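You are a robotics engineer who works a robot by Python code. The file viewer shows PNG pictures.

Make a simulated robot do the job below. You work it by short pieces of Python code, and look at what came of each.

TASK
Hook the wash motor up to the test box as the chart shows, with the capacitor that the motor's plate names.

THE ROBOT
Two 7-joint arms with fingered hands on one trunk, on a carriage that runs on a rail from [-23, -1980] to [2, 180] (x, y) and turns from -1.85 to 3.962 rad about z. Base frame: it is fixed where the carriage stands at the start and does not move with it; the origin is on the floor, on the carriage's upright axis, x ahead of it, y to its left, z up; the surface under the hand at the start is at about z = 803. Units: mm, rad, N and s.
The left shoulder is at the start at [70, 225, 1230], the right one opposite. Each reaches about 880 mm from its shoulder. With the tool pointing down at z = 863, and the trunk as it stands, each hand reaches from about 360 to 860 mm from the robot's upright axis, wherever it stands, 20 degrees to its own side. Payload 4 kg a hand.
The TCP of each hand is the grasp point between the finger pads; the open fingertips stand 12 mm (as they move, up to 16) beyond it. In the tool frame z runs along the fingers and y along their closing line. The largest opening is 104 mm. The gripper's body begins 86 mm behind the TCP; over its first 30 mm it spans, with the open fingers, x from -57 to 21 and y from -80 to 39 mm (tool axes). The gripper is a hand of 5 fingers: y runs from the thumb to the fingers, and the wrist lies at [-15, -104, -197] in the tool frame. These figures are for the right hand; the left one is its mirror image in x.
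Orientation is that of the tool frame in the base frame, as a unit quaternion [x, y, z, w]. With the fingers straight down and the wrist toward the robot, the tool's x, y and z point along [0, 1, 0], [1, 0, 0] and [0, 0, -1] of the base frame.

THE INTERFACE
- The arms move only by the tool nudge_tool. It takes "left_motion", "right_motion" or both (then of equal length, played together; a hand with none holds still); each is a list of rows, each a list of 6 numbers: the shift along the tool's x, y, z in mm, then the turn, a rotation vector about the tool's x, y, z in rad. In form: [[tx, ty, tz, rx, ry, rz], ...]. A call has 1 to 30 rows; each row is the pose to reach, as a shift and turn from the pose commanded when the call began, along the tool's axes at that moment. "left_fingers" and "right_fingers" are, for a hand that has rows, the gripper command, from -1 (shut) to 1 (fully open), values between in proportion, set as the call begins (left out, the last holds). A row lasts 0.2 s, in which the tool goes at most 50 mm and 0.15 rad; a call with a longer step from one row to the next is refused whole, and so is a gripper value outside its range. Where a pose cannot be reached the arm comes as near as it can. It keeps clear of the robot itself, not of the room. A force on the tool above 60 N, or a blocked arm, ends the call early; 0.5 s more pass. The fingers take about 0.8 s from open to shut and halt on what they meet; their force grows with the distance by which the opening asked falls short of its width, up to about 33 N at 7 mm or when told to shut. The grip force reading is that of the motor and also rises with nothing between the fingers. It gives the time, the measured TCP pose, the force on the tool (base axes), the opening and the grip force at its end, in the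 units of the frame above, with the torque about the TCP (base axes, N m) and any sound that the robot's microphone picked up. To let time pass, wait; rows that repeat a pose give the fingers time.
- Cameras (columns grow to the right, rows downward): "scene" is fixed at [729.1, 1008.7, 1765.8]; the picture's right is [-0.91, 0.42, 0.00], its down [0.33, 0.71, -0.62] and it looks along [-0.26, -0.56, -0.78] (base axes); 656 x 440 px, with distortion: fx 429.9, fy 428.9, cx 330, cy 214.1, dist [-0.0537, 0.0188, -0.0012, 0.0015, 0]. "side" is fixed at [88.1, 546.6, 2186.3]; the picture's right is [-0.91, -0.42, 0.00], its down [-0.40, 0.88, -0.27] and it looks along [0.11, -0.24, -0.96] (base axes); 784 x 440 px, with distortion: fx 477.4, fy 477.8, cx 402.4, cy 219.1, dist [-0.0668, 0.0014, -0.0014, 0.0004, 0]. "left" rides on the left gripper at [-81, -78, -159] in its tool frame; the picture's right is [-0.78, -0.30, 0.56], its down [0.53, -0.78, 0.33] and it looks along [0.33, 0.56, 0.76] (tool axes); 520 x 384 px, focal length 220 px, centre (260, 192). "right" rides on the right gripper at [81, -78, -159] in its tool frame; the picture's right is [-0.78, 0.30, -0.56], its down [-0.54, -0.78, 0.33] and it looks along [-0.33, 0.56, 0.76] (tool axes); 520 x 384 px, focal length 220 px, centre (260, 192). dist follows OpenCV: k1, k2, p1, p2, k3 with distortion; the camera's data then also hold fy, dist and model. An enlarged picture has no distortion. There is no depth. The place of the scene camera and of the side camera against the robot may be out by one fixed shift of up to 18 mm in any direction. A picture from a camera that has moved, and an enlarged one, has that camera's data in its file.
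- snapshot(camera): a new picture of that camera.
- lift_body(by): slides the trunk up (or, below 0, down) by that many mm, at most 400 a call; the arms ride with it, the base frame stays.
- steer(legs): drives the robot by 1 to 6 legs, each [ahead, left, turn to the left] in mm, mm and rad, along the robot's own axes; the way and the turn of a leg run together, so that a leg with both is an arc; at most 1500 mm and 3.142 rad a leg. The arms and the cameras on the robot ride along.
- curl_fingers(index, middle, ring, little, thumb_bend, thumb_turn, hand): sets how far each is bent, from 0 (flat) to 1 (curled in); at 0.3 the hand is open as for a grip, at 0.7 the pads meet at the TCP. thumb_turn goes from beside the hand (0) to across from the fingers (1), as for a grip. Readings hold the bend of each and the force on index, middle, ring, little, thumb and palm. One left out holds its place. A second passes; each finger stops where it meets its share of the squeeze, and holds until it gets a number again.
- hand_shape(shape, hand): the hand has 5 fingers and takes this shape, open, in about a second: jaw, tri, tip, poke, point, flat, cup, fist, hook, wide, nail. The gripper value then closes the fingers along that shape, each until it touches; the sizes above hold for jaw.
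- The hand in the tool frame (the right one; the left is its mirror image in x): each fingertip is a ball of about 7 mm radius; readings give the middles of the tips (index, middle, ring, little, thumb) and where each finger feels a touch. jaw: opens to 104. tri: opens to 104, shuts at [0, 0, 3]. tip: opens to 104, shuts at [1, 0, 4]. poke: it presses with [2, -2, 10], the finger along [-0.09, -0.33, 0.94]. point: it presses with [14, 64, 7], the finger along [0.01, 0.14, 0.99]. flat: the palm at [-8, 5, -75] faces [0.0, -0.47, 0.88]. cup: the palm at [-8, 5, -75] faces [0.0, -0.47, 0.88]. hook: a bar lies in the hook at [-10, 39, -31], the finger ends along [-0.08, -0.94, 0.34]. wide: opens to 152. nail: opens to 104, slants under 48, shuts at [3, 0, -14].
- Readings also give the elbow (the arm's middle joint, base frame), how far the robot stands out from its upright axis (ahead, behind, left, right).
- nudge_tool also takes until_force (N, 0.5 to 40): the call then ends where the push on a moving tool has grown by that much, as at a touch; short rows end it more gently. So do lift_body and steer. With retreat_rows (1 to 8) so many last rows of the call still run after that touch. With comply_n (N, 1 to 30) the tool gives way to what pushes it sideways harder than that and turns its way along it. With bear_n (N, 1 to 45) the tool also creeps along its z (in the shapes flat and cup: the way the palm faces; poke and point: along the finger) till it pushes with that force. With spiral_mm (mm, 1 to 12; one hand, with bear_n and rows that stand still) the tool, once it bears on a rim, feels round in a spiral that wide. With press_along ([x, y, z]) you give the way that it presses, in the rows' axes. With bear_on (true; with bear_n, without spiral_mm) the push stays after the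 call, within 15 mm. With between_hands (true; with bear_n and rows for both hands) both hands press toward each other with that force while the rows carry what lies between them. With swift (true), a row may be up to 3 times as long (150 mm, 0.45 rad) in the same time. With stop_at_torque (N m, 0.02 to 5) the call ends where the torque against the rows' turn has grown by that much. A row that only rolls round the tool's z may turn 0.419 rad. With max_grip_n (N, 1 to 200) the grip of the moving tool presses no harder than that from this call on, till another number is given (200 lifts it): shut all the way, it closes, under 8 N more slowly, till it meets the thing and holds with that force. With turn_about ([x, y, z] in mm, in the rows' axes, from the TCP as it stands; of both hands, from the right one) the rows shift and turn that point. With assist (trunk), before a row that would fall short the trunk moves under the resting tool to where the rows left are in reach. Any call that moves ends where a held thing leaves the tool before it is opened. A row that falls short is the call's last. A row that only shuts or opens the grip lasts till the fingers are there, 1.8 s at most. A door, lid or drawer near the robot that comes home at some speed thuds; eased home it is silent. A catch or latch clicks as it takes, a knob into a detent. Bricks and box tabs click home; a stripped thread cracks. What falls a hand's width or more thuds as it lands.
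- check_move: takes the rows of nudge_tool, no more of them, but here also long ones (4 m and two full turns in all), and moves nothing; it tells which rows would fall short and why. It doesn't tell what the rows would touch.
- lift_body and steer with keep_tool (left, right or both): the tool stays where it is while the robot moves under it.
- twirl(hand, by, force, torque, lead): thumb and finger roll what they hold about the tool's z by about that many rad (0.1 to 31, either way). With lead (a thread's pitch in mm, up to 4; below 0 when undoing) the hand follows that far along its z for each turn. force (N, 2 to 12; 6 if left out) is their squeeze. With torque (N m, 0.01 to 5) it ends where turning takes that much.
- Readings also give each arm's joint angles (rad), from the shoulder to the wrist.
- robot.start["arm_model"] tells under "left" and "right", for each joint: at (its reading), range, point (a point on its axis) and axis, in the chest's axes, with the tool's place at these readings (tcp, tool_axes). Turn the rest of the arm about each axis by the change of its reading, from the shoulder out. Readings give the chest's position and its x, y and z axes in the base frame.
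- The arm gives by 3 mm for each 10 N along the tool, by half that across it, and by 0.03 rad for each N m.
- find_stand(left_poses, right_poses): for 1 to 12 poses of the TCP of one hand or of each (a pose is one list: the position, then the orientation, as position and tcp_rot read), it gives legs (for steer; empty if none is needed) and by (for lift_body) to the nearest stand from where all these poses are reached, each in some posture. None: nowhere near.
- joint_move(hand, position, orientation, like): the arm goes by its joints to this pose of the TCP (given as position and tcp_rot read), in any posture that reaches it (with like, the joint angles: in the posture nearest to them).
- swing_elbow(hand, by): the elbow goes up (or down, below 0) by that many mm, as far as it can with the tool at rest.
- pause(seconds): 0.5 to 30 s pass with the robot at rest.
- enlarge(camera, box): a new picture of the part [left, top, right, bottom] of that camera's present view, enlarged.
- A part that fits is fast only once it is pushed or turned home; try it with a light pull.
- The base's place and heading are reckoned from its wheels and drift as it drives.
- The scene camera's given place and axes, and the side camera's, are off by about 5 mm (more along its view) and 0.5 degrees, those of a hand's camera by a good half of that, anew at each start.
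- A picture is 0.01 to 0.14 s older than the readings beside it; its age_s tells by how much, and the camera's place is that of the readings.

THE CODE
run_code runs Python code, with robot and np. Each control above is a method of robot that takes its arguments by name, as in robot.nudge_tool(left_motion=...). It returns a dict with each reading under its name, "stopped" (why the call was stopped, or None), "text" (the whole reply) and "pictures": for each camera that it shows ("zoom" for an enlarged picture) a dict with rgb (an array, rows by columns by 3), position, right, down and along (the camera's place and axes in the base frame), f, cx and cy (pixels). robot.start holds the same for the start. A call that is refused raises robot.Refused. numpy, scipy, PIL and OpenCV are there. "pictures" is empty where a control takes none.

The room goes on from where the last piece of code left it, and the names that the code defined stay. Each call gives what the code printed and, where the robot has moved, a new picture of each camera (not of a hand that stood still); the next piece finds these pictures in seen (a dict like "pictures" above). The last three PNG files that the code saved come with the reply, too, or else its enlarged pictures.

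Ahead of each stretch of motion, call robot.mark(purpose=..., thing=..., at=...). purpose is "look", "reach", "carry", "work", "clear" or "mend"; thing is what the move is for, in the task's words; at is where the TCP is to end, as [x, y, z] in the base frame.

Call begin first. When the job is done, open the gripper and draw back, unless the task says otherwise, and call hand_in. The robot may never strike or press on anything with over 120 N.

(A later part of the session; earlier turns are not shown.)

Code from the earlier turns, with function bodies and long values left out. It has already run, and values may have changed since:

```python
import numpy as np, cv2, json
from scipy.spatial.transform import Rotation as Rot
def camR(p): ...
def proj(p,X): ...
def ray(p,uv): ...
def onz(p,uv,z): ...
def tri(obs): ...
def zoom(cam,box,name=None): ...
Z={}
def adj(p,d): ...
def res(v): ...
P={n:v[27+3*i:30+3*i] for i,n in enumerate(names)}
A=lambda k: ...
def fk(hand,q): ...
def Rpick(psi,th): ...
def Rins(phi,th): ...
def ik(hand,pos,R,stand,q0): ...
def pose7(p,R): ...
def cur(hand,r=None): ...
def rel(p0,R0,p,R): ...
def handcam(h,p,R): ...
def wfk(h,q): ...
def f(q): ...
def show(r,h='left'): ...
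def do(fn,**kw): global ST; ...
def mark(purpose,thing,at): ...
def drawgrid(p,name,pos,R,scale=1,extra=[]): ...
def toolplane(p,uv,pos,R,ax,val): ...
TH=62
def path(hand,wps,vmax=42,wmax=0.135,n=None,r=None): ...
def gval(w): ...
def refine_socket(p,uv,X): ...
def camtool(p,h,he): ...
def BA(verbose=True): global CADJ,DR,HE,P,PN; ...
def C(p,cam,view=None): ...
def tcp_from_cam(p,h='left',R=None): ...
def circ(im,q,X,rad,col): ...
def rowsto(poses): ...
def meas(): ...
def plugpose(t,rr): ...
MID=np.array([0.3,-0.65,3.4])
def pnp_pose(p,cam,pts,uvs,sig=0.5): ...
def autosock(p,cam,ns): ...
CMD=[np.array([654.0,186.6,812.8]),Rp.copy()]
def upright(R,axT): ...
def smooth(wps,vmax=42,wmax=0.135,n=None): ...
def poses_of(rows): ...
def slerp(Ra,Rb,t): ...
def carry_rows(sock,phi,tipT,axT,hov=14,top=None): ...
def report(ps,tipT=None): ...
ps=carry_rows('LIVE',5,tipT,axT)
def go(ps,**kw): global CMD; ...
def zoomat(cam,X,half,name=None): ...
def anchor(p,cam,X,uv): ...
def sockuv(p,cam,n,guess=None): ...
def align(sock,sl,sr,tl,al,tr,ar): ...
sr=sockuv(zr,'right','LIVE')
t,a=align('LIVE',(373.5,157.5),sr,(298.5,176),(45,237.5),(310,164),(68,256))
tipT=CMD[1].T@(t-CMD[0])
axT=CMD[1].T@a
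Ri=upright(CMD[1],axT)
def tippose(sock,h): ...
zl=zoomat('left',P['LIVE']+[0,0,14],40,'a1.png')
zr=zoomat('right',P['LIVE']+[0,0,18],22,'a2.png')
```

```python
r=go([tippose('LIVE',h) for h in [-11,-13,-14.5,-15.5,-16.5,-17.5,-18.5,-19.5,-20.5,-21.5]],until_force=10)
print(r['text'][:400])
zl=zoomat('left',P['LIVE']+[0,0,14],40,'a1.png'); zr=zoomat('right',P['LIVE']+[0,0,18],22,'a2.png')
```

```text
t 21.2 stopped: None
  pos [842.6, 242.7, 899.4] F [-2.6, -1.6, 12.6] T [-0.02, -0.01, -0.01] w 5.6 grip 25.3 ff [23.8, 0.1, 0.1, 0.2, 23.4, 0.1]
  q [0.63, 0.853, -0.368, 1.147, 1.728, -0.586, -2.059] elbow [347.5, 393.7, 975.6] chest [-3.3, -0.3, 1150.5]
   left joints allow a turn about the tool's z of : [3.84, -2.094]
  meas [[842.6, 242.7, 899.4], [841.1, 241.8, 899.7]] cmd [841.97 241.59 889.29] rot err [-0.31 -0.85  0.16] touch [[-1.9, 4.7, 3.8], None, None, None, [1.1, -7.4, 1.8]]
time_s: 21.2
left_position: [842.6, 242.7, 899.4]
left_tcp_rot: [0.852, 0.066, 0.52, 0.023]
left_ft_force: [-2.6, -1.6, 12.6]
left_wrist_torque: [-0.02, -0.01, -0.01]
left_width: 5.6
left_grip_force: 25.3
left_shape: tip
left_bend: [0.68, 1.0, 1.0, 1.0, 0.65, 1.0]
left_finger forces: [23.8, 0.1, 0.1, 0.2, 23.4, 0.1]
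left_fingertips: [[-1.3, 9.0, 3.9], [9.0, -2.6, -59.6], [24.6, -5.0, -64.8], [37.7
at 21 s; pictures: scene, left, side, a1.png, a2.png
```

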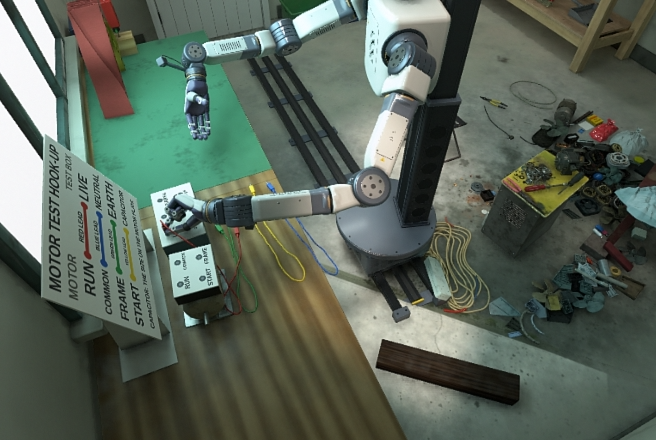

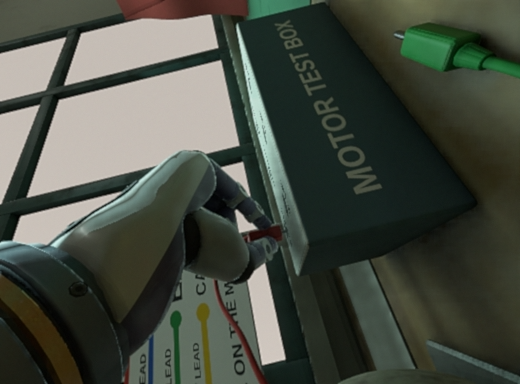

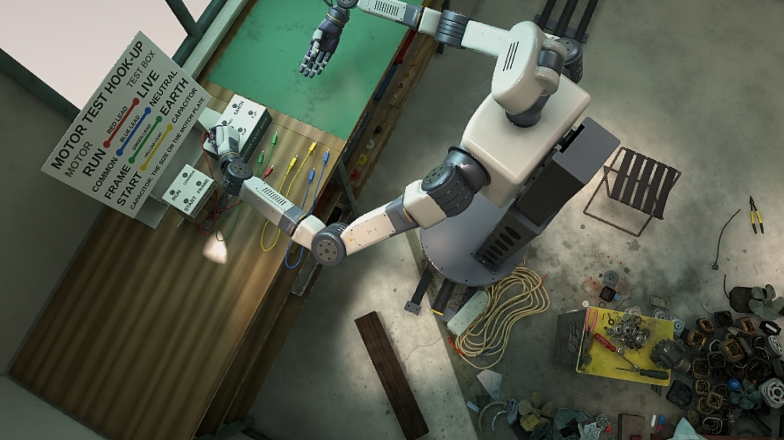

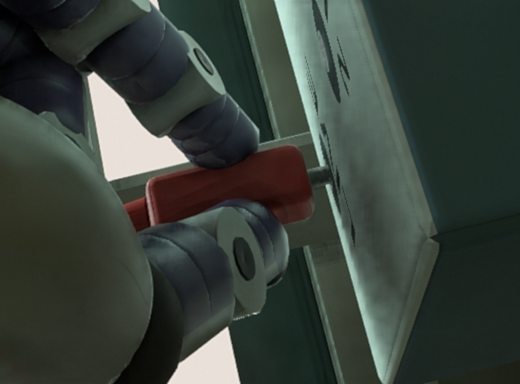

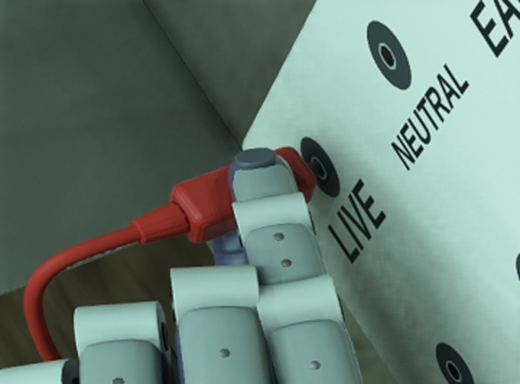

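```python
r=go([tippose('LIVE',h) for h in [-23,-24.5,-26,-27.5,-29,-30]],until_force=12,max_grip_n=33,left_fingers=-1)
zl=zoomat('left',P['LIVE']+[0,0,14],40,'a1.png'); zr=zoomat('right',P['LIVE']+[0,0,18],22,'a2.png')
```

```text
t 22.7 stopped: None
  pos [842.6, 242.9, 894.2] F [-1.2, 0.9, 16.8] T [-0.08, -0.01, -0.02] w 5.5 grip 33.0 ff [29.3, 0.0, 0.1, 0.0, 29.8, 0.1]
  q [0.62, 0.843, -0.354, 1.136, 1.742, -0.585, -2.091] elbow [350.1, 387.7, 971.8] chest [-1.6, -0.7, 1150.2]
   left joints allow a turn about the tool's z of : [3.84, -2.094]
   heard : snap
  meas [[842.6, 242.9, 894.2], [843.2, 242.8, 895.4]] cmd [841.97 241.59 880.79] rot err [-0.52 -1.07  0.32] touch [[-0.9, 6.0, 4.5], None, None, None, [0.4, -5.0, 2.2]]
at 23 s; pictures: scene, left, side, a1.png, a2.png
```

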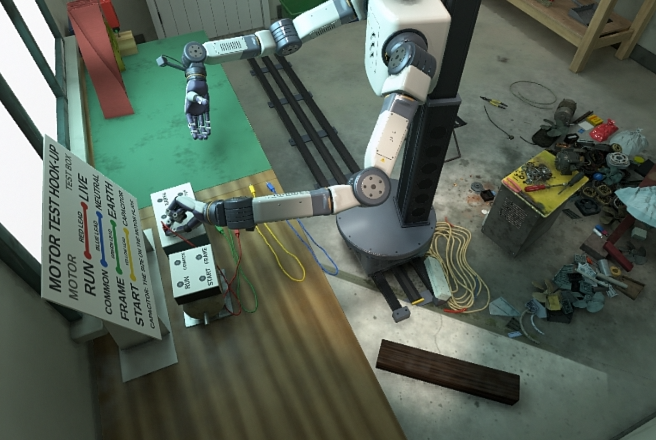

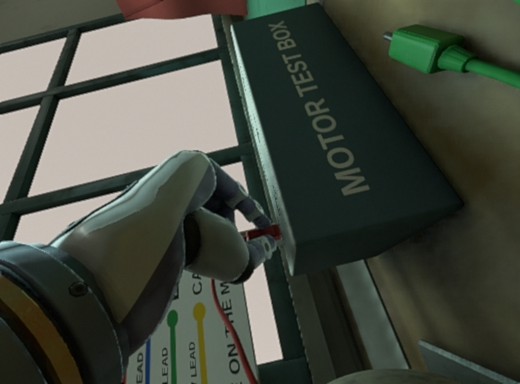

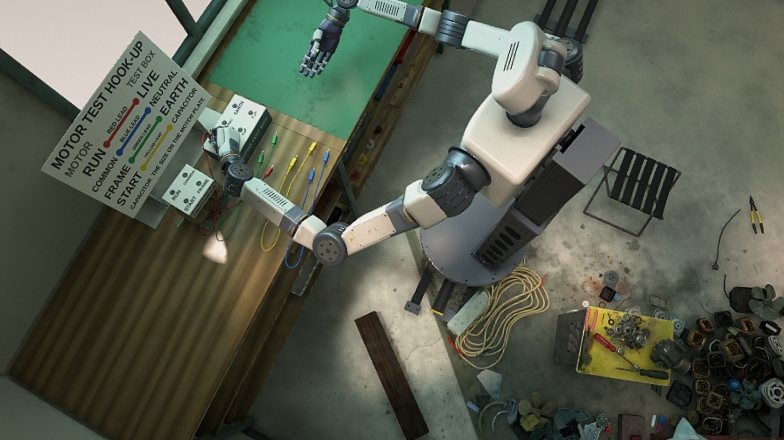

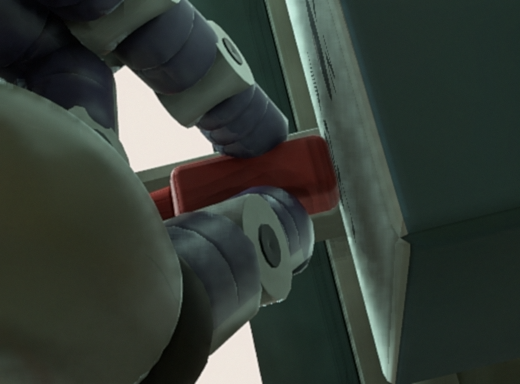

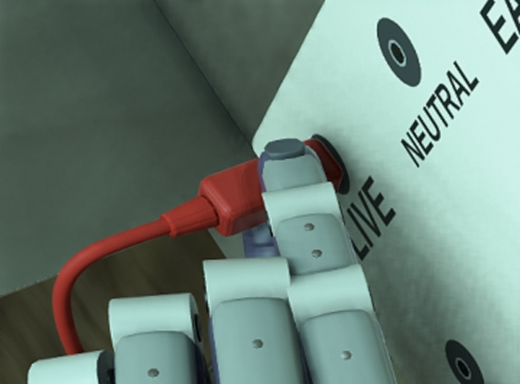

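```python
mark('work','red lead plug in LIVE, light pull',tippose('LIVE',-12)[0])
r=go([tippose('LIVE',h) for h in [-22,-16,-13,-12,-12]])
print(r.get('left_mean force'))
zl=zoomat('left',P['LIVE']+[0,0,14],40,'a1.png'); zs=zoomat('scene',P['LIVE']+[-90,70,-20],60,'a2.png'); zd=zoomat('side',P['LIVE']+[-120,60,-40],60,'a3.png')
```

```text
t 23.9 stopped: None
  pos [842.2, 243.3, 897.4] F [-0.9, 0.5, -2.7] T [0.08, 0.0, -0.04] w 6.0 grip 32.6 ff [29.2, 0.1, 0.0, 0.0, 29.9, 0.0]
  q [0.634, 0.862, -0.374, 1.155, 1.71, -0.597, -2.032] elbow [350.2, 393.0, 978.3] chest [0.1, 1.1, 1149.3]
   left joints allow a turn about the tool's z of : [3.665, -6.283]
  meas [[842.2, 243.3, 897.4], [842.2, 244.0, 897.4]] cmd [841.97 241.59 898.79] rot err [ 0.13 -0.07  0.01] touch [[-1.3, 6.3, 4.2], None, None, None, [-1.6, -5.9, 3.3]]
None
at 24 s; pictures: scene, right, left, side, a1.png, a2.png, a3.png
```

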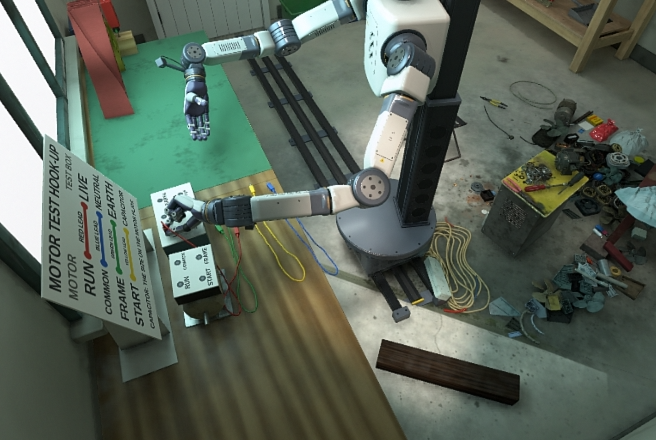

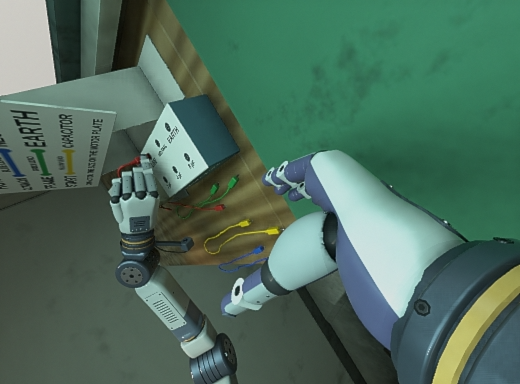

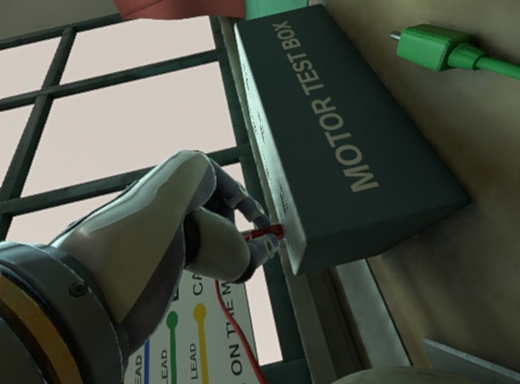

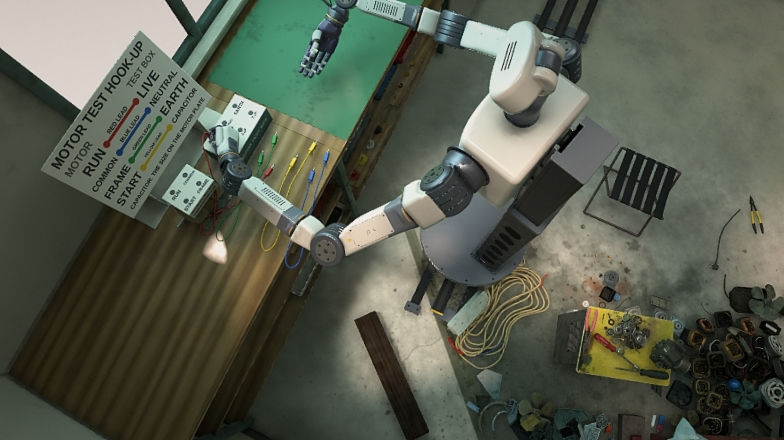

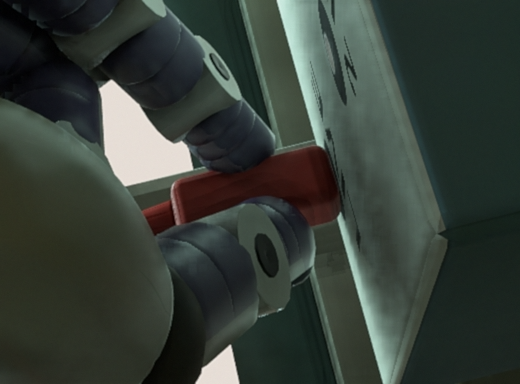

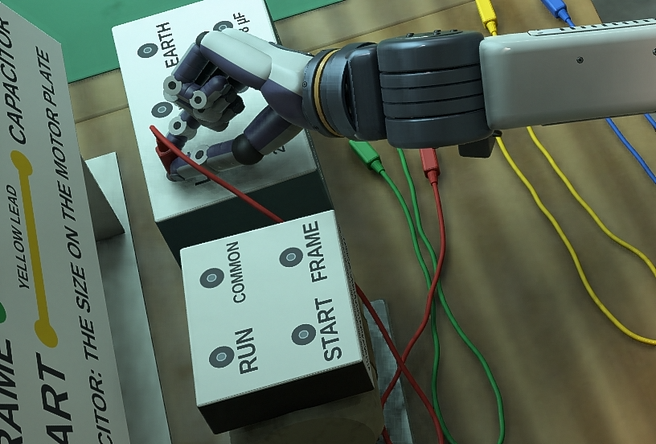

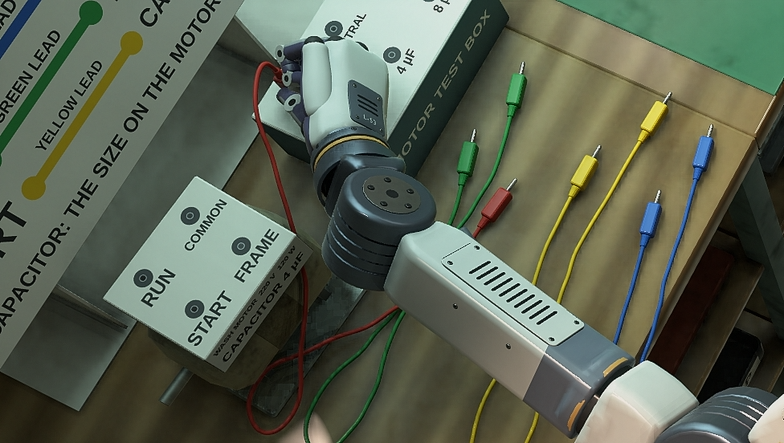

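```python
zd=zoomat('side',np.array([672,250,807.]),22,'a1.png'); zr=zoomat('right',np.array([672,250,807.]),22,'a2.png')
for z_,c in((zd,'side'),(zr,'right')): print(proj(C(z_,c),[P['R2t'],P['R2r'],P['G2t'],P['G1t'],P['Y2t']]))
```

```text
[[ 428.02  136.66]
 [ 361.75  287.37]
 [ 331.74   -0.51]
 [ 466.83 -188.14]
 [ 680.71   44.25]]
[[ 302.24  149.03]
 [ 222.11  207.73]
 [ 248.99  -43.88]
 [ 424.11 -114.36]
 [ 551.32  287.37]]
at 24 s; pictures: a1.png, a2.png
```

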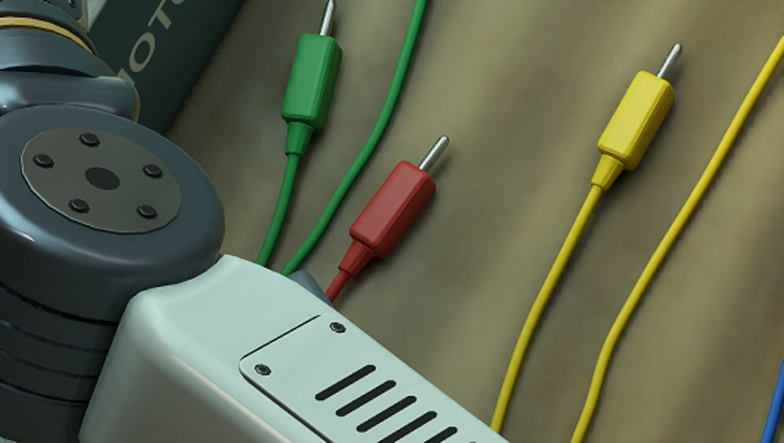

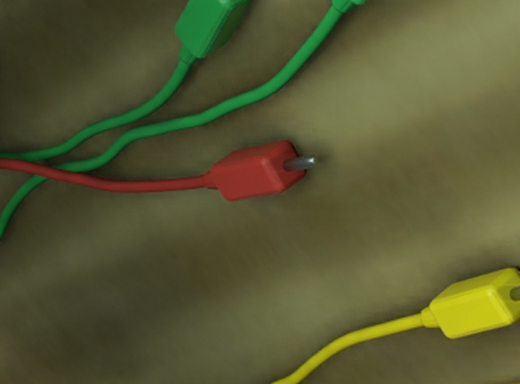

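```python
q=C(zd,'side'); t=onz(q,(447,137),807); rr_=onz(q,(343,274),807); print(t,rr_,np.linalg.norm(t-rr_))
gxy,psi=plugpose(t,rr_); Rp=Rpick(psi,TH); print(gxy,psi)
for uv in [(385,115),(360,165),(335,205),(310,245)]:
    w=onz(q,uv,803); print('green cable',w,'lat',(w[:2]-gxy)@Rp[:2,1],'along',(w[:2]-gxy)@np.array([np.cos(np.radians(psi)),np.sin(np.radians(psi))]))
ZP=812.8
def picktcp(gxy,Rp,lat=0.4):
    p=np.r_[gxy,0]-Rp@MID+Rp[:,1]*lat; p[2]=ZP; return p
def return_poses(tg,Rp,hov=30,up=0):
    p0,R0=CMD; back=-R0[:,2]
    a=p0+back*22; b=p0+back*60+[0,0,8+up]; end=tg+[0,0,hov]
    w=[(a,R0),(b,slerp(R0,Rp,0.06)),(np.r_[b[:2]+(end-b)[:2]*0.6,max(b[2],935)+5],slerp(R0,Rp,0.45)),(np.r_[end[:2],end[2]+45],slerp(R0,Rp,0.9)),(end,Rp)]
    return poses_of(smooth(w))
tg=picktcp(gxy,Rp); ps=return_poses(tg,Rp); report(ps); print(robot.check_move(left_motion=rowsto(ps))['text'][:200])
```

```text
[671.63 217.03 807.  ] [679.22 270.79 807.  ] 54.297763959866366
[675.76 246.24] -98.03769403794118
green cable [694.73 217.64 803.  ] lat 22.783998837967633 along 25.663333587192376
green cable [693.75 235.75 803.  ] lat 19.28220173600045 along 7.872006596133079
green cable [694.4  250.81 803.  ] lat 17.819881774721292 along -7.131058598310421
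green cable [695.04 265.8  803.  ] lat 16.36450359713183 along -22.062902694760872
[822. 241. 910.] tip  cam [637. 303. 906.] wrist [ 646.  340. 1006.]
[789. 240. 935.] tip  cam [601. 291. 942.] wrist [ 615.  335. 1038.]
[771. 240. 937.] tip  cam [581. 279. 957.] wrist [ 600.  332. 1048.]
[756. 241. 938.] tip  cam [567. 269. 973.] wrist [ 590.  330. 1058.]
[745. 242. 939.] tip  cam [557. 260. 989.] wrist [ 583.  329. 1066.]
[735. 243. 940.] tip  cam [ 552.  253. 1005.] wrist [ 579.  329. 1074.]
[726. 244. 940.] tip  cam [ 549.  247. 1021.] wrist [ 576.  330. 1082.]
[717. 245. 940.] tip  cam [ 547.  243. 1036.] wrist [ 574.  332. 1088.]
[707. 245. 937.] tip  cam [ 547.  240. 1048.] wrist [ 572.  334. 1090.]
[698. 246. 931.] tip  cam [ 549.  239. 1056.] wrist [ 570.  338. 1089.]
[689. 247. 922.] tip  cam [ 553.  240. 1061.] wrist [ 570.  342. 1085.]
[682. 247. 912.] tip  cam [ 559.  243. 1062.] wrist [ 571.  347. 1077.]
[678. 247. 899.] tip  cam [ 569.  247. 1060.] wrist [ 574.  353. 1066.]
[677. 247. 884.] tip  cam [ 582.  252. 1054.] wrist [ 580.  359. 1051.]
[677. 247. 858.] tip  cam [ 594.  258. 1034.] wrist [ 586.  364. 1025.]
[677. 247. 843.] tip  cam [ 600.  261. 1021.] wrist [ 589.  367. 1010.]
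every row is in reach
left fingertips at the last pose, as now bent (base frame): [[686.0, 245.0, 840.0], [681.0, 284.0, 891.0], [680.0, 301.0, 888.0], [681.0, 314.0, 887.0], [668.0, 248.0, 842.0]]
at 24 s; pictures: scene, side
```

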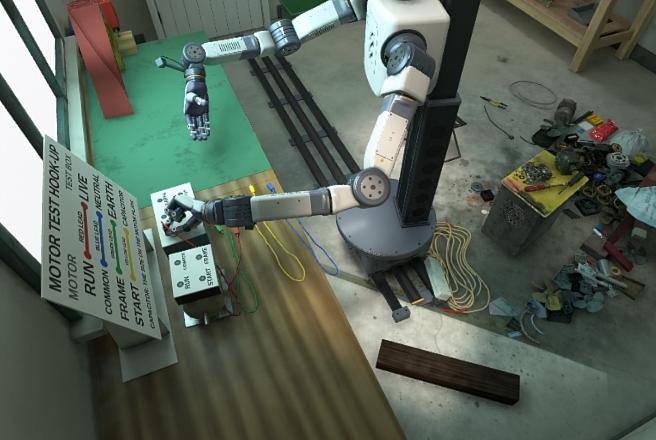

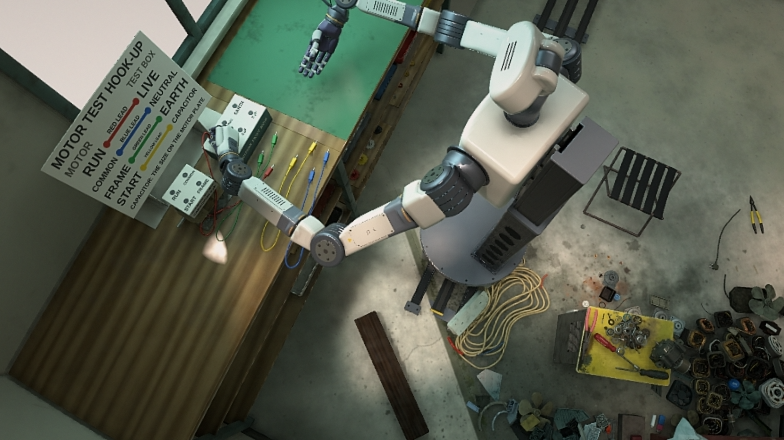

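```python
def dirv(psi): return np.array([np.cos(np.radians(psi)),np.sin(np.radians(psi)),0])
def release(w=21):
    r=go([(CMD[0]+[0,0,-2.5],CMD[1])]*3,left_fingers=gval(w)); return r
mark('clear','red lead plug in LIVE',CMD[0]-CMD[1][:,2]*60)
r=release(20)
tg=picktcp(gxy,Rp,lat=-1.0)
ps=return_poses(tg+dirv(psi)*22,Rp,hov=24)
mark('reach','second red lead plug',ps[-1][0])
r=go(ps)
print(r['left_fingertips'])
zl=zoomat('left',np.r_[gxy,815],50,'a1.png'); zr=zoomat('right',np.r_[gxy,815],24,'a2.png'); zs=zoomat('scene',P['LIVE']+[-70,70,-20],60,'a3.png')
```

```text
t 25.0 stopped: None
  pos [843.7, 243.2, 898.1] F [0.3, 0.2, -0.8] T [0.02, -0.02, -0.01] w 21.6 grip 0.0 ff [0.0, 0.0, 0.1, 0.0, 0.0, 0.1]
  q [0.632, 0.859, -0.37, 1.15, 1.714, -0.597, -2.04] elbow [349.9, 391.8, 975.8] chest [-0.3, 0.9, 1149.4]
   left joints allow a turn about the tool's z of : [3.665, -6.283]
  meas [[843.7, 243.2, 898.1], [842.2, 244.7, 896.4]] cmd [841.97 241.59 896.29] rot err [-0.13 -0.08 -0.01] touch None
t 28.8 stopped: None
  pos [673.9, 226.7, 837.2] F [-0.5, -0.1, 0.1] T [0.01, -0.01, 0.05] w 21.5 grip 0.1 ff [0.1, 0.1, 0.0, 0.1, 0.0, 0.0]
  q [0.332, 1.117, -0.351, 1.552, 1.403, -0.826, 0.36] elbow [285.2, 463.4, 1010.6] chest [-0.0, -1.0, 1151.3]
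   left joints allow a turn about the tool's z of : [1.745, -2.793]
  meas [[673.9, 226.7, 837.2], [673.1, 225.7, 837.1]] cmd [672.52 225.82 836.8 ] rot err [-0.3   0.11 -0.01] touch None
[[0.2, 17.9, 3.6], [8.0, -4.0, -46.2], [24.8, -7.1, -54.7], [36.3, -7.9, -62.0], [0.3, -18.3, 3.4]]
at 29 s; pictures: scene, left, side, a1.png, a2.png, a3.png
```

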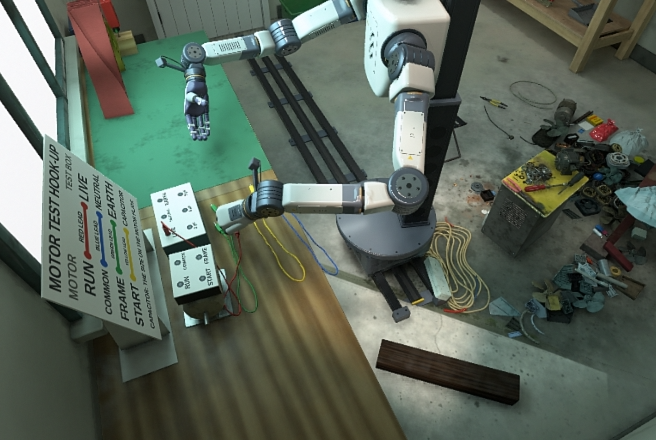

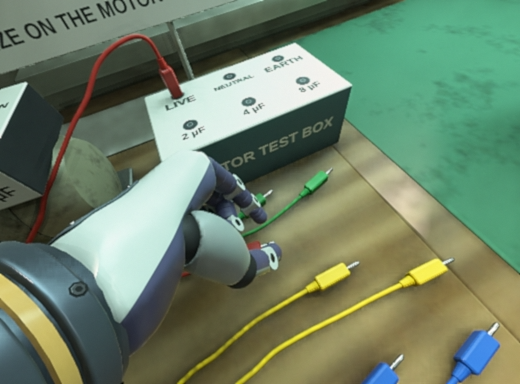

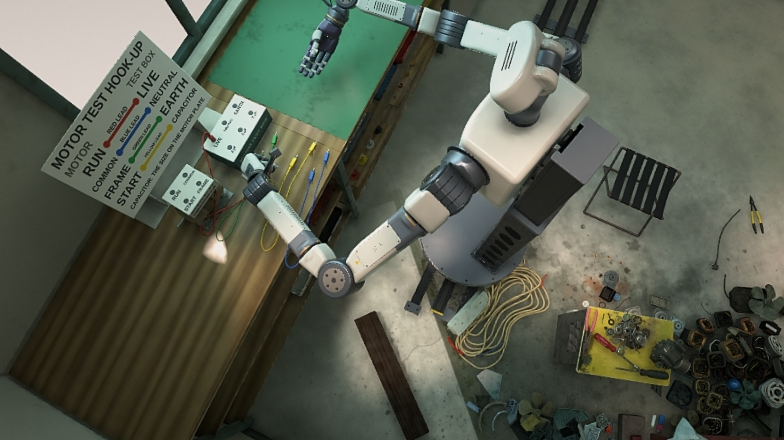

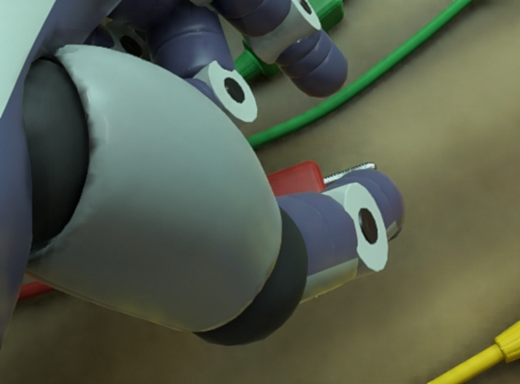

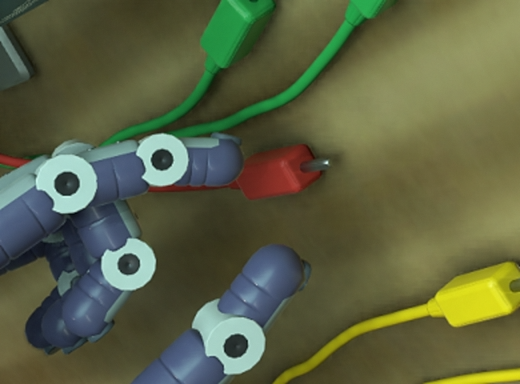

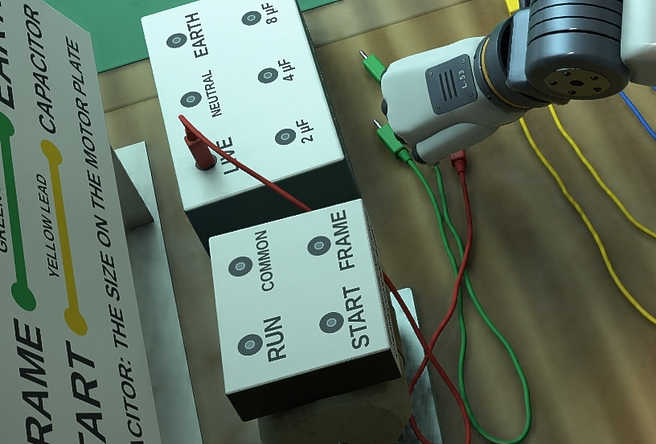

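```python
def handfix():
    """error of the left camera's place, from the free sockets that it sees"""
    p=robot.snapshot(camera='left')['pictures']['left']; q=C(p,'left'); u=proj(q,[P[n] for n in FREE]); c=u.mean(0)
    x0=np.clip(c[0]-95,0,330); y0=np.clip(c[1]-70,0,244)
    z=zoom('left',[x0,y0,x0+190,y0+140]); o=autosock(z,'left',FREE)
    d,cost=pnp_pose(z,'left',np.array([P[n] for n in o]),np.array(list(o.values()))); print('fix',list(o),d[:3],cost)
    print('tcp by camera',tcp_from_cam(z)+d[:3],'minus cmd',tcp_from_cam(z)+d[:3]-CMD[0]); return d
FREE=['NEUTRAL','EARTH','C2','C4','C8']
d=handfix(); q=adj(C(zl,'left'),d)
print(onz(q,(376,168),807),onz(q,(325,183),807),'expected',t,t-dirv(psi)*14)
```

```text
fix ['NEUTRAL', 'EARTH', 'C2', 'C4', 'C8'] [0.07 0.06 0.81] 0.6280755036683725
tcp by camera [672.24 224.91 838.02] minus cmd [-0.28 -0.91  1.22]
[671.11 217.11 807.  ] [673.69 230.43 807.  ] expected [671.63 217.03 807.  ] [673.59 230.89 807.  ]
at 29 s; pictures: 144_zoom.png
```

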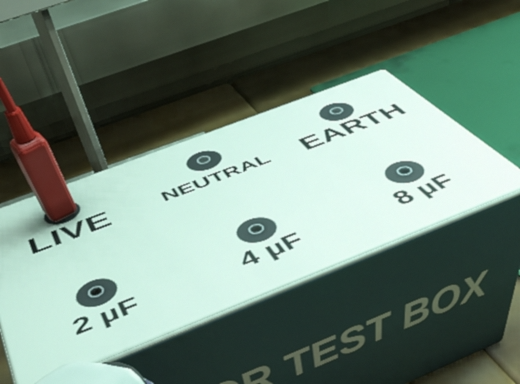

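```python
tg=picktcp(gxy+[-0.2,0],Rp,lat=-0.3); dv=dirv(psi)
mark('reach','second red lead plug',tg)
r=go([(tg+dv*a_+[0,0,h],Rp) for a_,h in [(22,18),(22,11),(21,5.5),(19,2),(15,0.5),(10,0.1),(5,0),(1.5,0),(0,0)]],left_fingers=gval(17))
print(r['left_fingertips'])
zl=zoom('left',[225,185,315,285],'a1.png'); zr=zoomat('right',np.r_[gxy,812],22,'a2.png')
```

```text
t 30.8 stopped: None
  pos [677.0, 250.1, 812.7] F [-0.1, 0.0, -0.2] T [0.0, -0.02, -0.01] w 17.5 grip 0.1 ff [0.0, 0.0, 0.1, 0.1, 0.0, 0.1]
  q [0.298, 1.1, -0.333, 1.468, 1.466, -0.798, 0.234] elbow [283.7, 462.5, 1003.5] chest [-0.0, -0.9, 1151.3]
   left joints allow a turn about the tool's z of : [1.396, -2.618]
  meas [[677.0, 250.1, 812.7], [677.1, 248.3, 813.5]] cmd [676.09 247.51 812.8 ] rot err [-0.16 -0.06  0.03] touch None
[[-0.8, 15.8, 4.2], [8.0, -4.0, -46.2], [24.8, -7.1, -54.7], [35.8, -8.4, -61.1], [-0.4, -17.7, 3.1]]
at 31 s; pictures: scene, left, side, a1.png, a2.png
```

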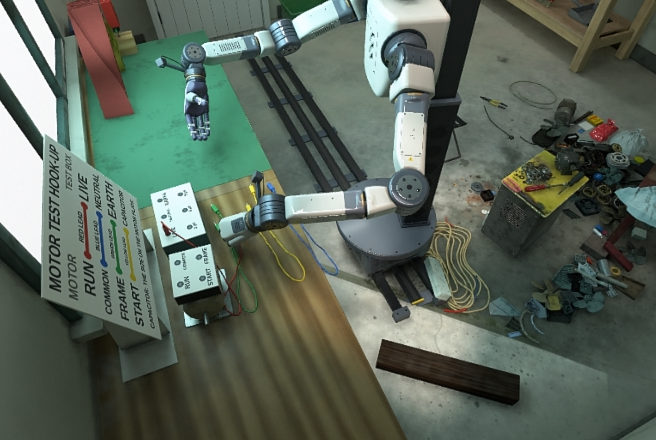

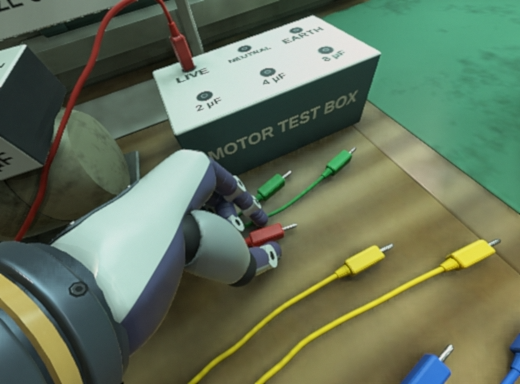

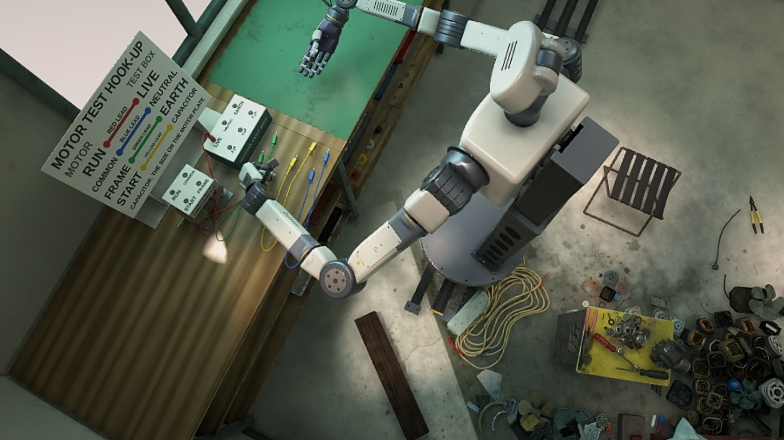

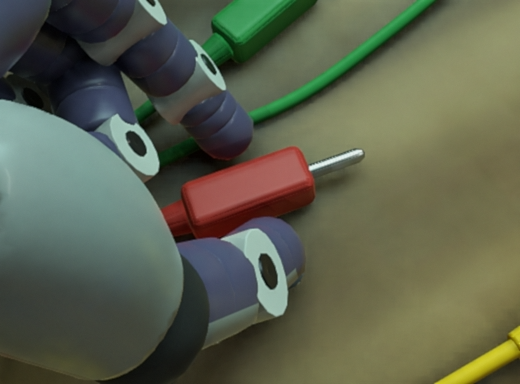

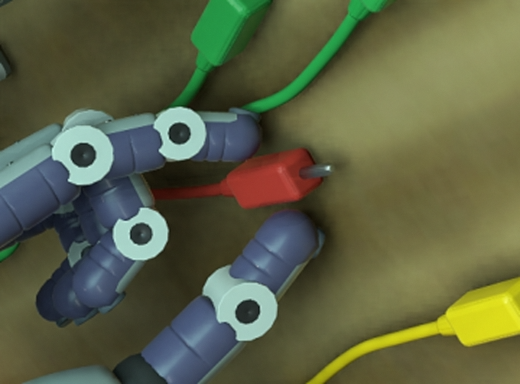

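```python
def shut():
    return go([(CMD[0],CMD[1])],left_fingers=-1,max_grip_n=30)
r=shut()
zl=zoom('left',[225,185,315,285],'a1.png'); zr=zoomat('right',np.r_[gxy,812],22,'a2.png')
TIP0=np.array([-24.2,-2.8,18.9]); AX0=np.array([-0.88,-0.08,0.47]); AX0/=np.linalg.norm(AX0)
def carry_poses(sock,phi,tipT=TIP0,axT=AX0,hov=14,top=None,f1=0.2,f2=0.7,side=0):
    Ri=upright(Rins(phi,TH),axT); end=P[sock]+[0,0,hov]-Ri@tipT; p0,R0=CMD
    top=top or end[2]+28
    lift=[(p0+[0,0,h],R0) for h in (5,15)]
    save=CMD[0]; CMD[0]=lift[-1][0]; D=(end-p0)[:2]
    w=[(p0+[0,0,50],slerp(R0,Ri,0.04)),(np.r_[p0[:2]+D*f1,top-15],slerp(R0,Ri,0.45)),(np.r_[p0[:2]+D*f2+[0,side],top],slerp(R0,Ri,0.88)),(end+[-3,0,14],Ri),(end,Ri)]
    ps=poses_of(smooth(w)); CMD[0]=save
    return lift+ps
ps=carry_poses('RUN',20); report(ps,TIP0); print(robot.check_move(left_motion=rowsto(ps))['text'][:200])
```

```text
t 32.2 stopped: None
  pos [677.5, 248.7, 815.9] F [0.1, -0.9, 3.5] T [0.01, 0.02, -0.04] w 5.3 grip 30.3 ff [33.3, 0.0, 0.0, 0.0, 32.1, 0.1]
  q [0.3, 1.1, -0.333, 1.47, 1.466, -0.799, 0.237] elbow [282.8, 463.0, 1004.3] chest [-0.2, -1.3, 1151.3]
   left joints allow a turn about the tool's z of : [1.396, -2.618]
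  meas [[677.5, 248.7, 815.9], [677.3, 247.0, 815.0]] cmd [676.09 247.51 812.8 ] rot err [-0.16 -0.06  0.03] touch [[-0.4, 5.0, 2.2], None, None, None, [9.3, -4.0, 0.1]]
[676. 248. 818.] tip [669. 218. 812.] cam [599. 262. 996.] wrist [588. 367. 985.]
[676. 248. 828.] tip [669. 218. 822.] cam [ 599.  262. 1006.] wrist [588. 367. 995.]
[676. 248. 853.] tip [669. 218. 846.] cam [ 594.  257. 1029.] wrist [ 586.  363. 1021.]
[677. 249. 888.] tip [669. 221. 878.] cam [ 583.  248. 1058.] wrist [ 580.  355. 1058.]
[681. 253. 920.] tip [672. 227. 907.] cam [ 572.  244. 1081.] wrist [ 576.  350. 1092.]
[687. 261. 949.] tip [678. 236. 933.] cam [ 565.  243. 1100.] wrist [ 573.  347. 1120.]
[695. 270. 972.] tip [685. 248. 953.] cam [ 559.  247. 1110.] wrist [ 572.  348. 1142.]
[703. 280. 988.] tip [694. 260. 966.] cam [ 555.  253. 1112.] wrist [ 571.  350. 1154.]
[712. 291. 995.] tip [704. 273. 970.] cam [ 553.  262. 1103.] wrist [ 570.  353. 1155.]
[723. 303. 999.] tip [716. 289. 973.] cam [ 554.  275. 1091.] wrist [ 571.  360. 1153.]
[ 736.  318. 1003.] tip [730. 307. 974.] cam [ 558.  293. 1078.] wrist [ 575.  370. 1149.]
[ 750.  336. 1005.] tip [747. 328. 976.] cam [ 566.  315. 1063.] wrist [ 581.  385. 1142.]
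[ 767.  356. 1007.] tip [765. 351. 977.] cam [ 577.  342. 1048.] wrist [ 590.  403. 1134.]
[ 786.  379. 1008.] tip [786. 376. 977.] cam [ 593.  373. 1032.] wrist [ 601.  425. 1124.]
[ 813.  416. 1004.] tip [815. 416. 974.] cam [ 618.  419. 1013.] wrist [ 622.  463. 1111.]
[833. 440. 995.] tip [837. 442. 964.] cam [638. 451. 993.] wrist [ 638.  488. 1093.]
[837. 440. 980.] tip [842. 442. 949.] cam [642. 452. 977.] wrist [ 642.  488. 1077.]
every row is in reach
left fingertips at the last pose, as now bent (base frame): [[841.0, 435.0, 976.0], [795.0, 432.0, 1013.0], [794.0, 438.0, 1030.0], [793.0, 439.0, 1042.0], [841.0, 450.0, 990.0]]
at 32 s; pictures: scene, left, side, a1.png, a2.png
```

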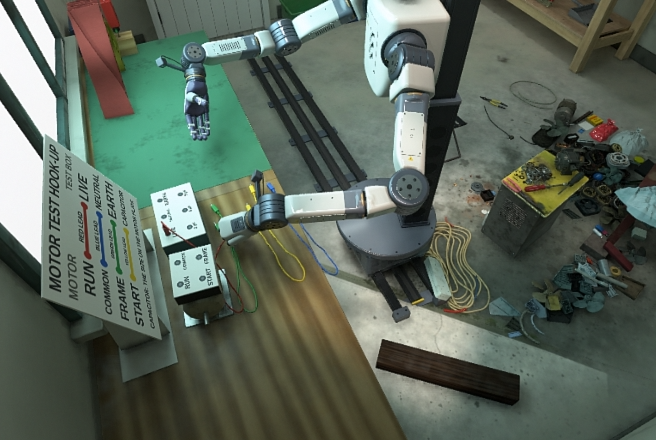

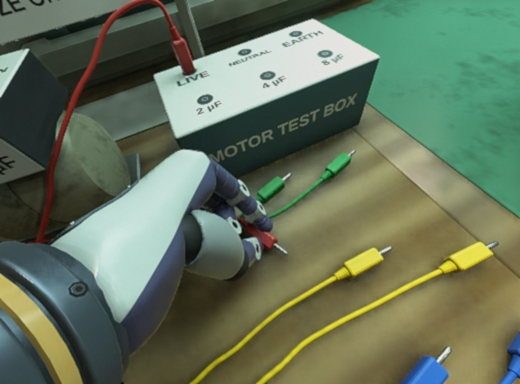

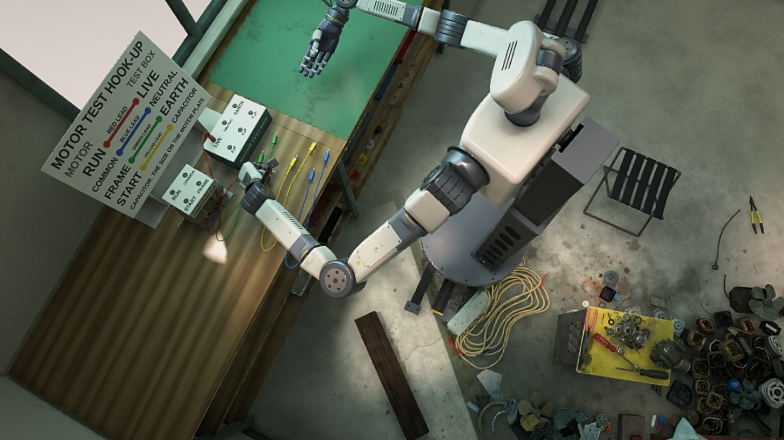

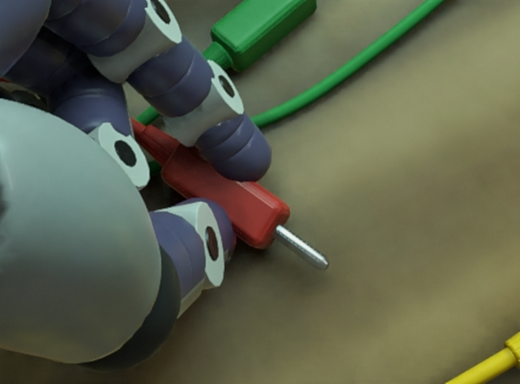

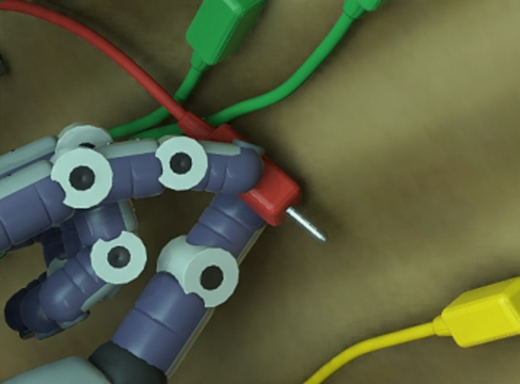

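```python
print(r['left_fingertips'],r['left_bend'])
mark('mend','second red lead plug',CMD[0])
r=go([(CMD[0],CMD[1])]*3,left_fingers=-1,max_grip_n=8)
print(r['left_fingertips'],r['left_bend'])
zl=zoom('left',[225,185,315,285],'a1.png'); zr=zoomat('right',np.r_[gxy,812],22,'a2.png')
```

```text
[[-2.2, 6.5, 3.3], [9.1, -3.9, -54.1], [24.5, -6.7, -60.9], [36.0, -7.6, -67.3], [12.5, -5.3, 0.0]] [0.71, 0.97, 0.99, 1.0, 0.68, 1.0]
t 33.3 stopped: None
  pos [677.4, 249.2, 812.1] F [-0.3, -0.7, 0.1] T [-0.02, -0.02, 0.03] w 7.6 grip 8.6 ff [7.7, 0.0, 0.1, 0.0, 8.2, 0.0]
  q [0.298, 1.1, -0.333, 1.468, 1.466, -0.798, 0.236] elbow [282.8, 465.4, 1002.5] chest [-0.1, -1.0, 1151.3]
   left joints allow a turn about the tool's z of : [1.396, -2.618]
  meas [[677.4, 249.2, 812.1], [677.1, 248.2, 813.6]] cmd [676.09 247.51 812.8 ] rot err [-0.05  0.03  0.09] touch [[-2.1, 6.5, 4.0], None, None, None, [-3.2, -6.6, 3.3]]
[[-0.5, 10.1, 3.9], [8.5, -2.2, -58.8], [24.8, -3.7, -66.3], [37.5, -6.1, -70.1], [-4.4, -10.8, 2.9]] [0.66, 1.0, 1.0, 1.0, 0.67, 1.0]
at 33 s; pictures: scene, side, a1.png, a2.png
```

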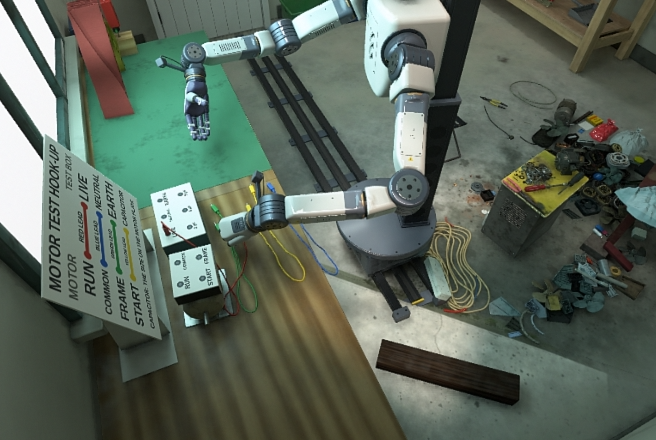

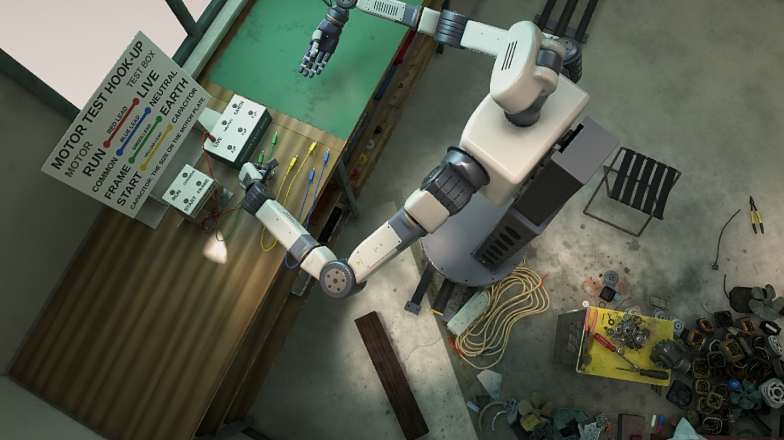

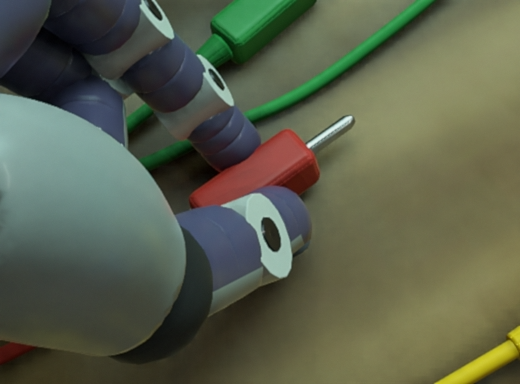

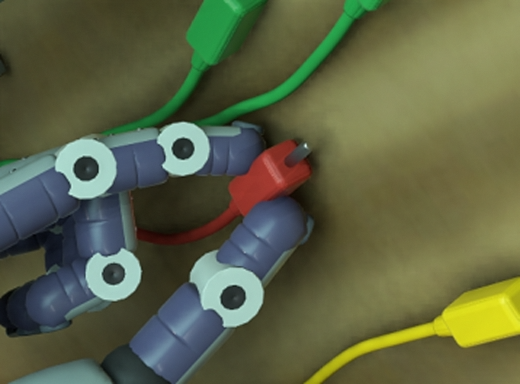

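```python
r=go([(CMD[0],CMD[1])]*3,left_fingers=-1,max_grip_n=19)
print(r['left_fingertips'],r['left_bend'])
zl=zoom('left',[225,185,315,285],'a1.png'); zr=zoomat('right',np.r_[gxy,812],22,'a2.png')
```

```text
t 34.2 stopped: None
  pos [677.5, 249.4, 812.1] F [0.3, -0.2, 0.3] T [-0.01, -0.02, -0.01] w 6.9 grip 18.9 ff [17.3, 0.1, 0.0, 0.0, 17.5, 0.0]
  q [0.298, 1.1, -0.333, 1.468, 1.466, -0.798, 0.236] elbow [282.8, 465.4, 1002.5] chest [-0.0, -0.9, 1151.3]
   left joints allow a turn about the tool's z of : [1.396, -2.618]
  meas [[677.5, 249.4, 812.1], [677.2, 248.3, 813.6]] cmd [676.09 247.51 812.8 ] rot err [-0.05  0.03  0.09] touch [[-1.8, 6.6, 4.1], None, None, None, [-2.4, -5.3, 2.6]]
[[-0.5, 10.1, 3.9], [8.5, -2.2, -58.8], [24.8, -5.2, -64.6], [37.5, -6.1, -70.1], [-3.6, -10.5, 2.7]] [0.67, 1.0, 1.0, 1.0, 0.68, 1.0]
at 34 s; pictures: scene, side, a1.png, a2.png
```

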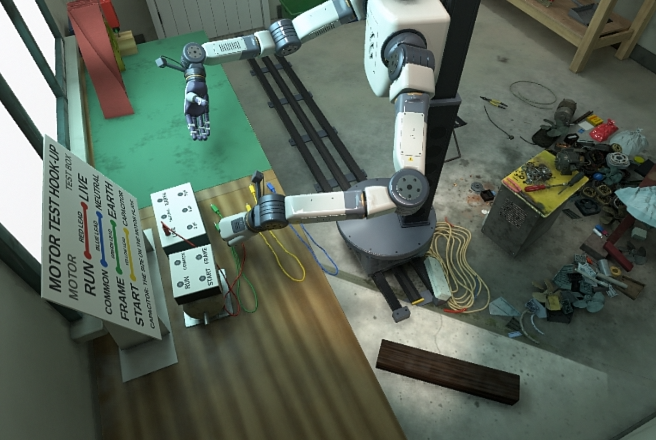

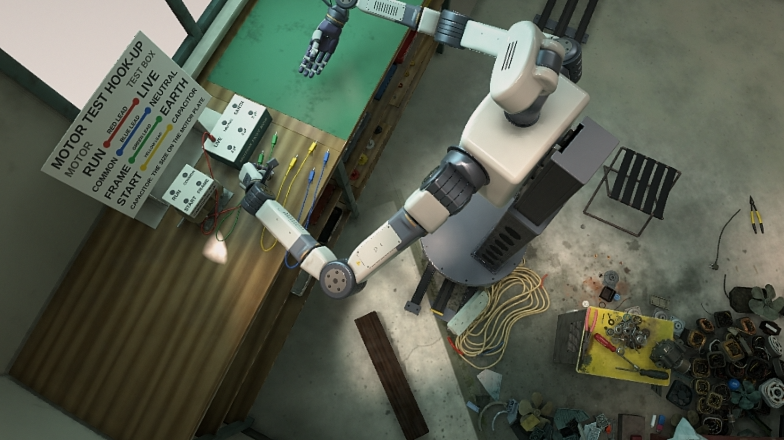

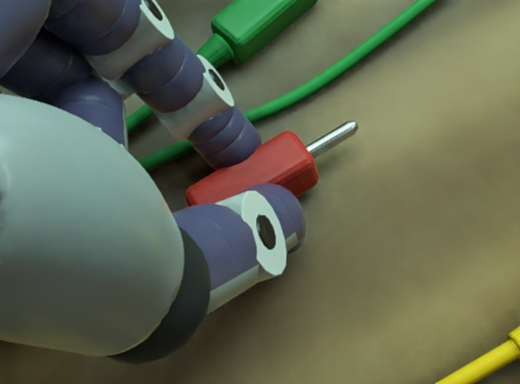

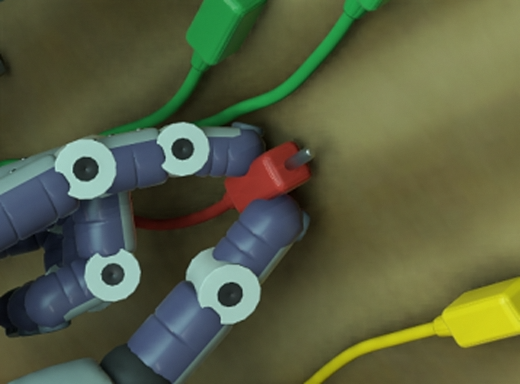

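```python
def inhand(zl,tip,base):
    """plug still on the bench: pin tip and axis in the tool frame from the left camera"""
    q=C(zl,'left'); q=dict(q); q['position']=q['position']+(CMD[0]+np.array([-0.6,-0.4,1.1])-tcp_from_cam(zl,R=CMD[1]))
    t=onz(q,tip,807); b=onz(q,base,807); a=(t-b)/np.linalg.norm(t-b)
    gp=CMD[0]+CMD[1]@np.array([-1.2,-0.5,3.2]); gp[2]=807; a2=(t-gp)/np.linalg.norm(t-gp)
    print('tip',t,'len',np.linalg.norm(t-b),'heading pin',np.degrees(np.arctan2(a[1],a[0])),'tip-grip',np.degrees(np.arctan2(a2[1],a2[0])),np.linalg.norm(t-gp))
    a=(a+a2)/np.linalg.norm(a+a2); return CMD[1].T@(t-CMD[0]),CMD[1].T@a
tipT,axT=inhand(zl,(357.5,125),(309,151)); print(tipT,axT)
ps=carry_poses('RUN',20,tipT,axT); report(ps[-5:],tipT); print(robot.check_move(left_motion=rowsto(ps))['text'][:200])
```

```text
tip [678.02 213.84 807.  ] len 13.331123317851127 heading pin -88.37024106951961 tip-grip -84.89835348328374 31.32901195302695
[-26.48   6.62  20.65] [-0.87  0.2   0.46]
[ 768.  358. 1010.] tip [768. 351. 977.] cam [ 582.  341. 1065.] wrist [ 605.  381. 1161.]
[ 786.  380. 1011.] tip [788. 376. 977.] cam [ 596.  371. 1052.] wrist [ 615.  400. 1153.]
[ 812.  417. 1007.] tip [816. 416. 973.] cam [ 620.  417. 1036.] wrist [ 634.  436. 1140.]
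[832. 440. 998.] tip [838. 442. 964.] cam [ 639.  449. 1017.] wrist [ 648.  459. 1123.]
[836. 440. 983.] tip [842. 442. 949.] cam [ 643.  450. 1002.] wrist [ 652.  459. 1107.]
every row is in reach
left fingertips at the last pose, as now bent (base frame): [[843.0, 433.0, 978.0], [794.0, 421.0, 1018.0], [796.0, 421.0, 1035.0], [797.0, 420.0, 1048.0], [834.0, 452.0, 981.0]]
at 34 s; pictures: scene, side
```

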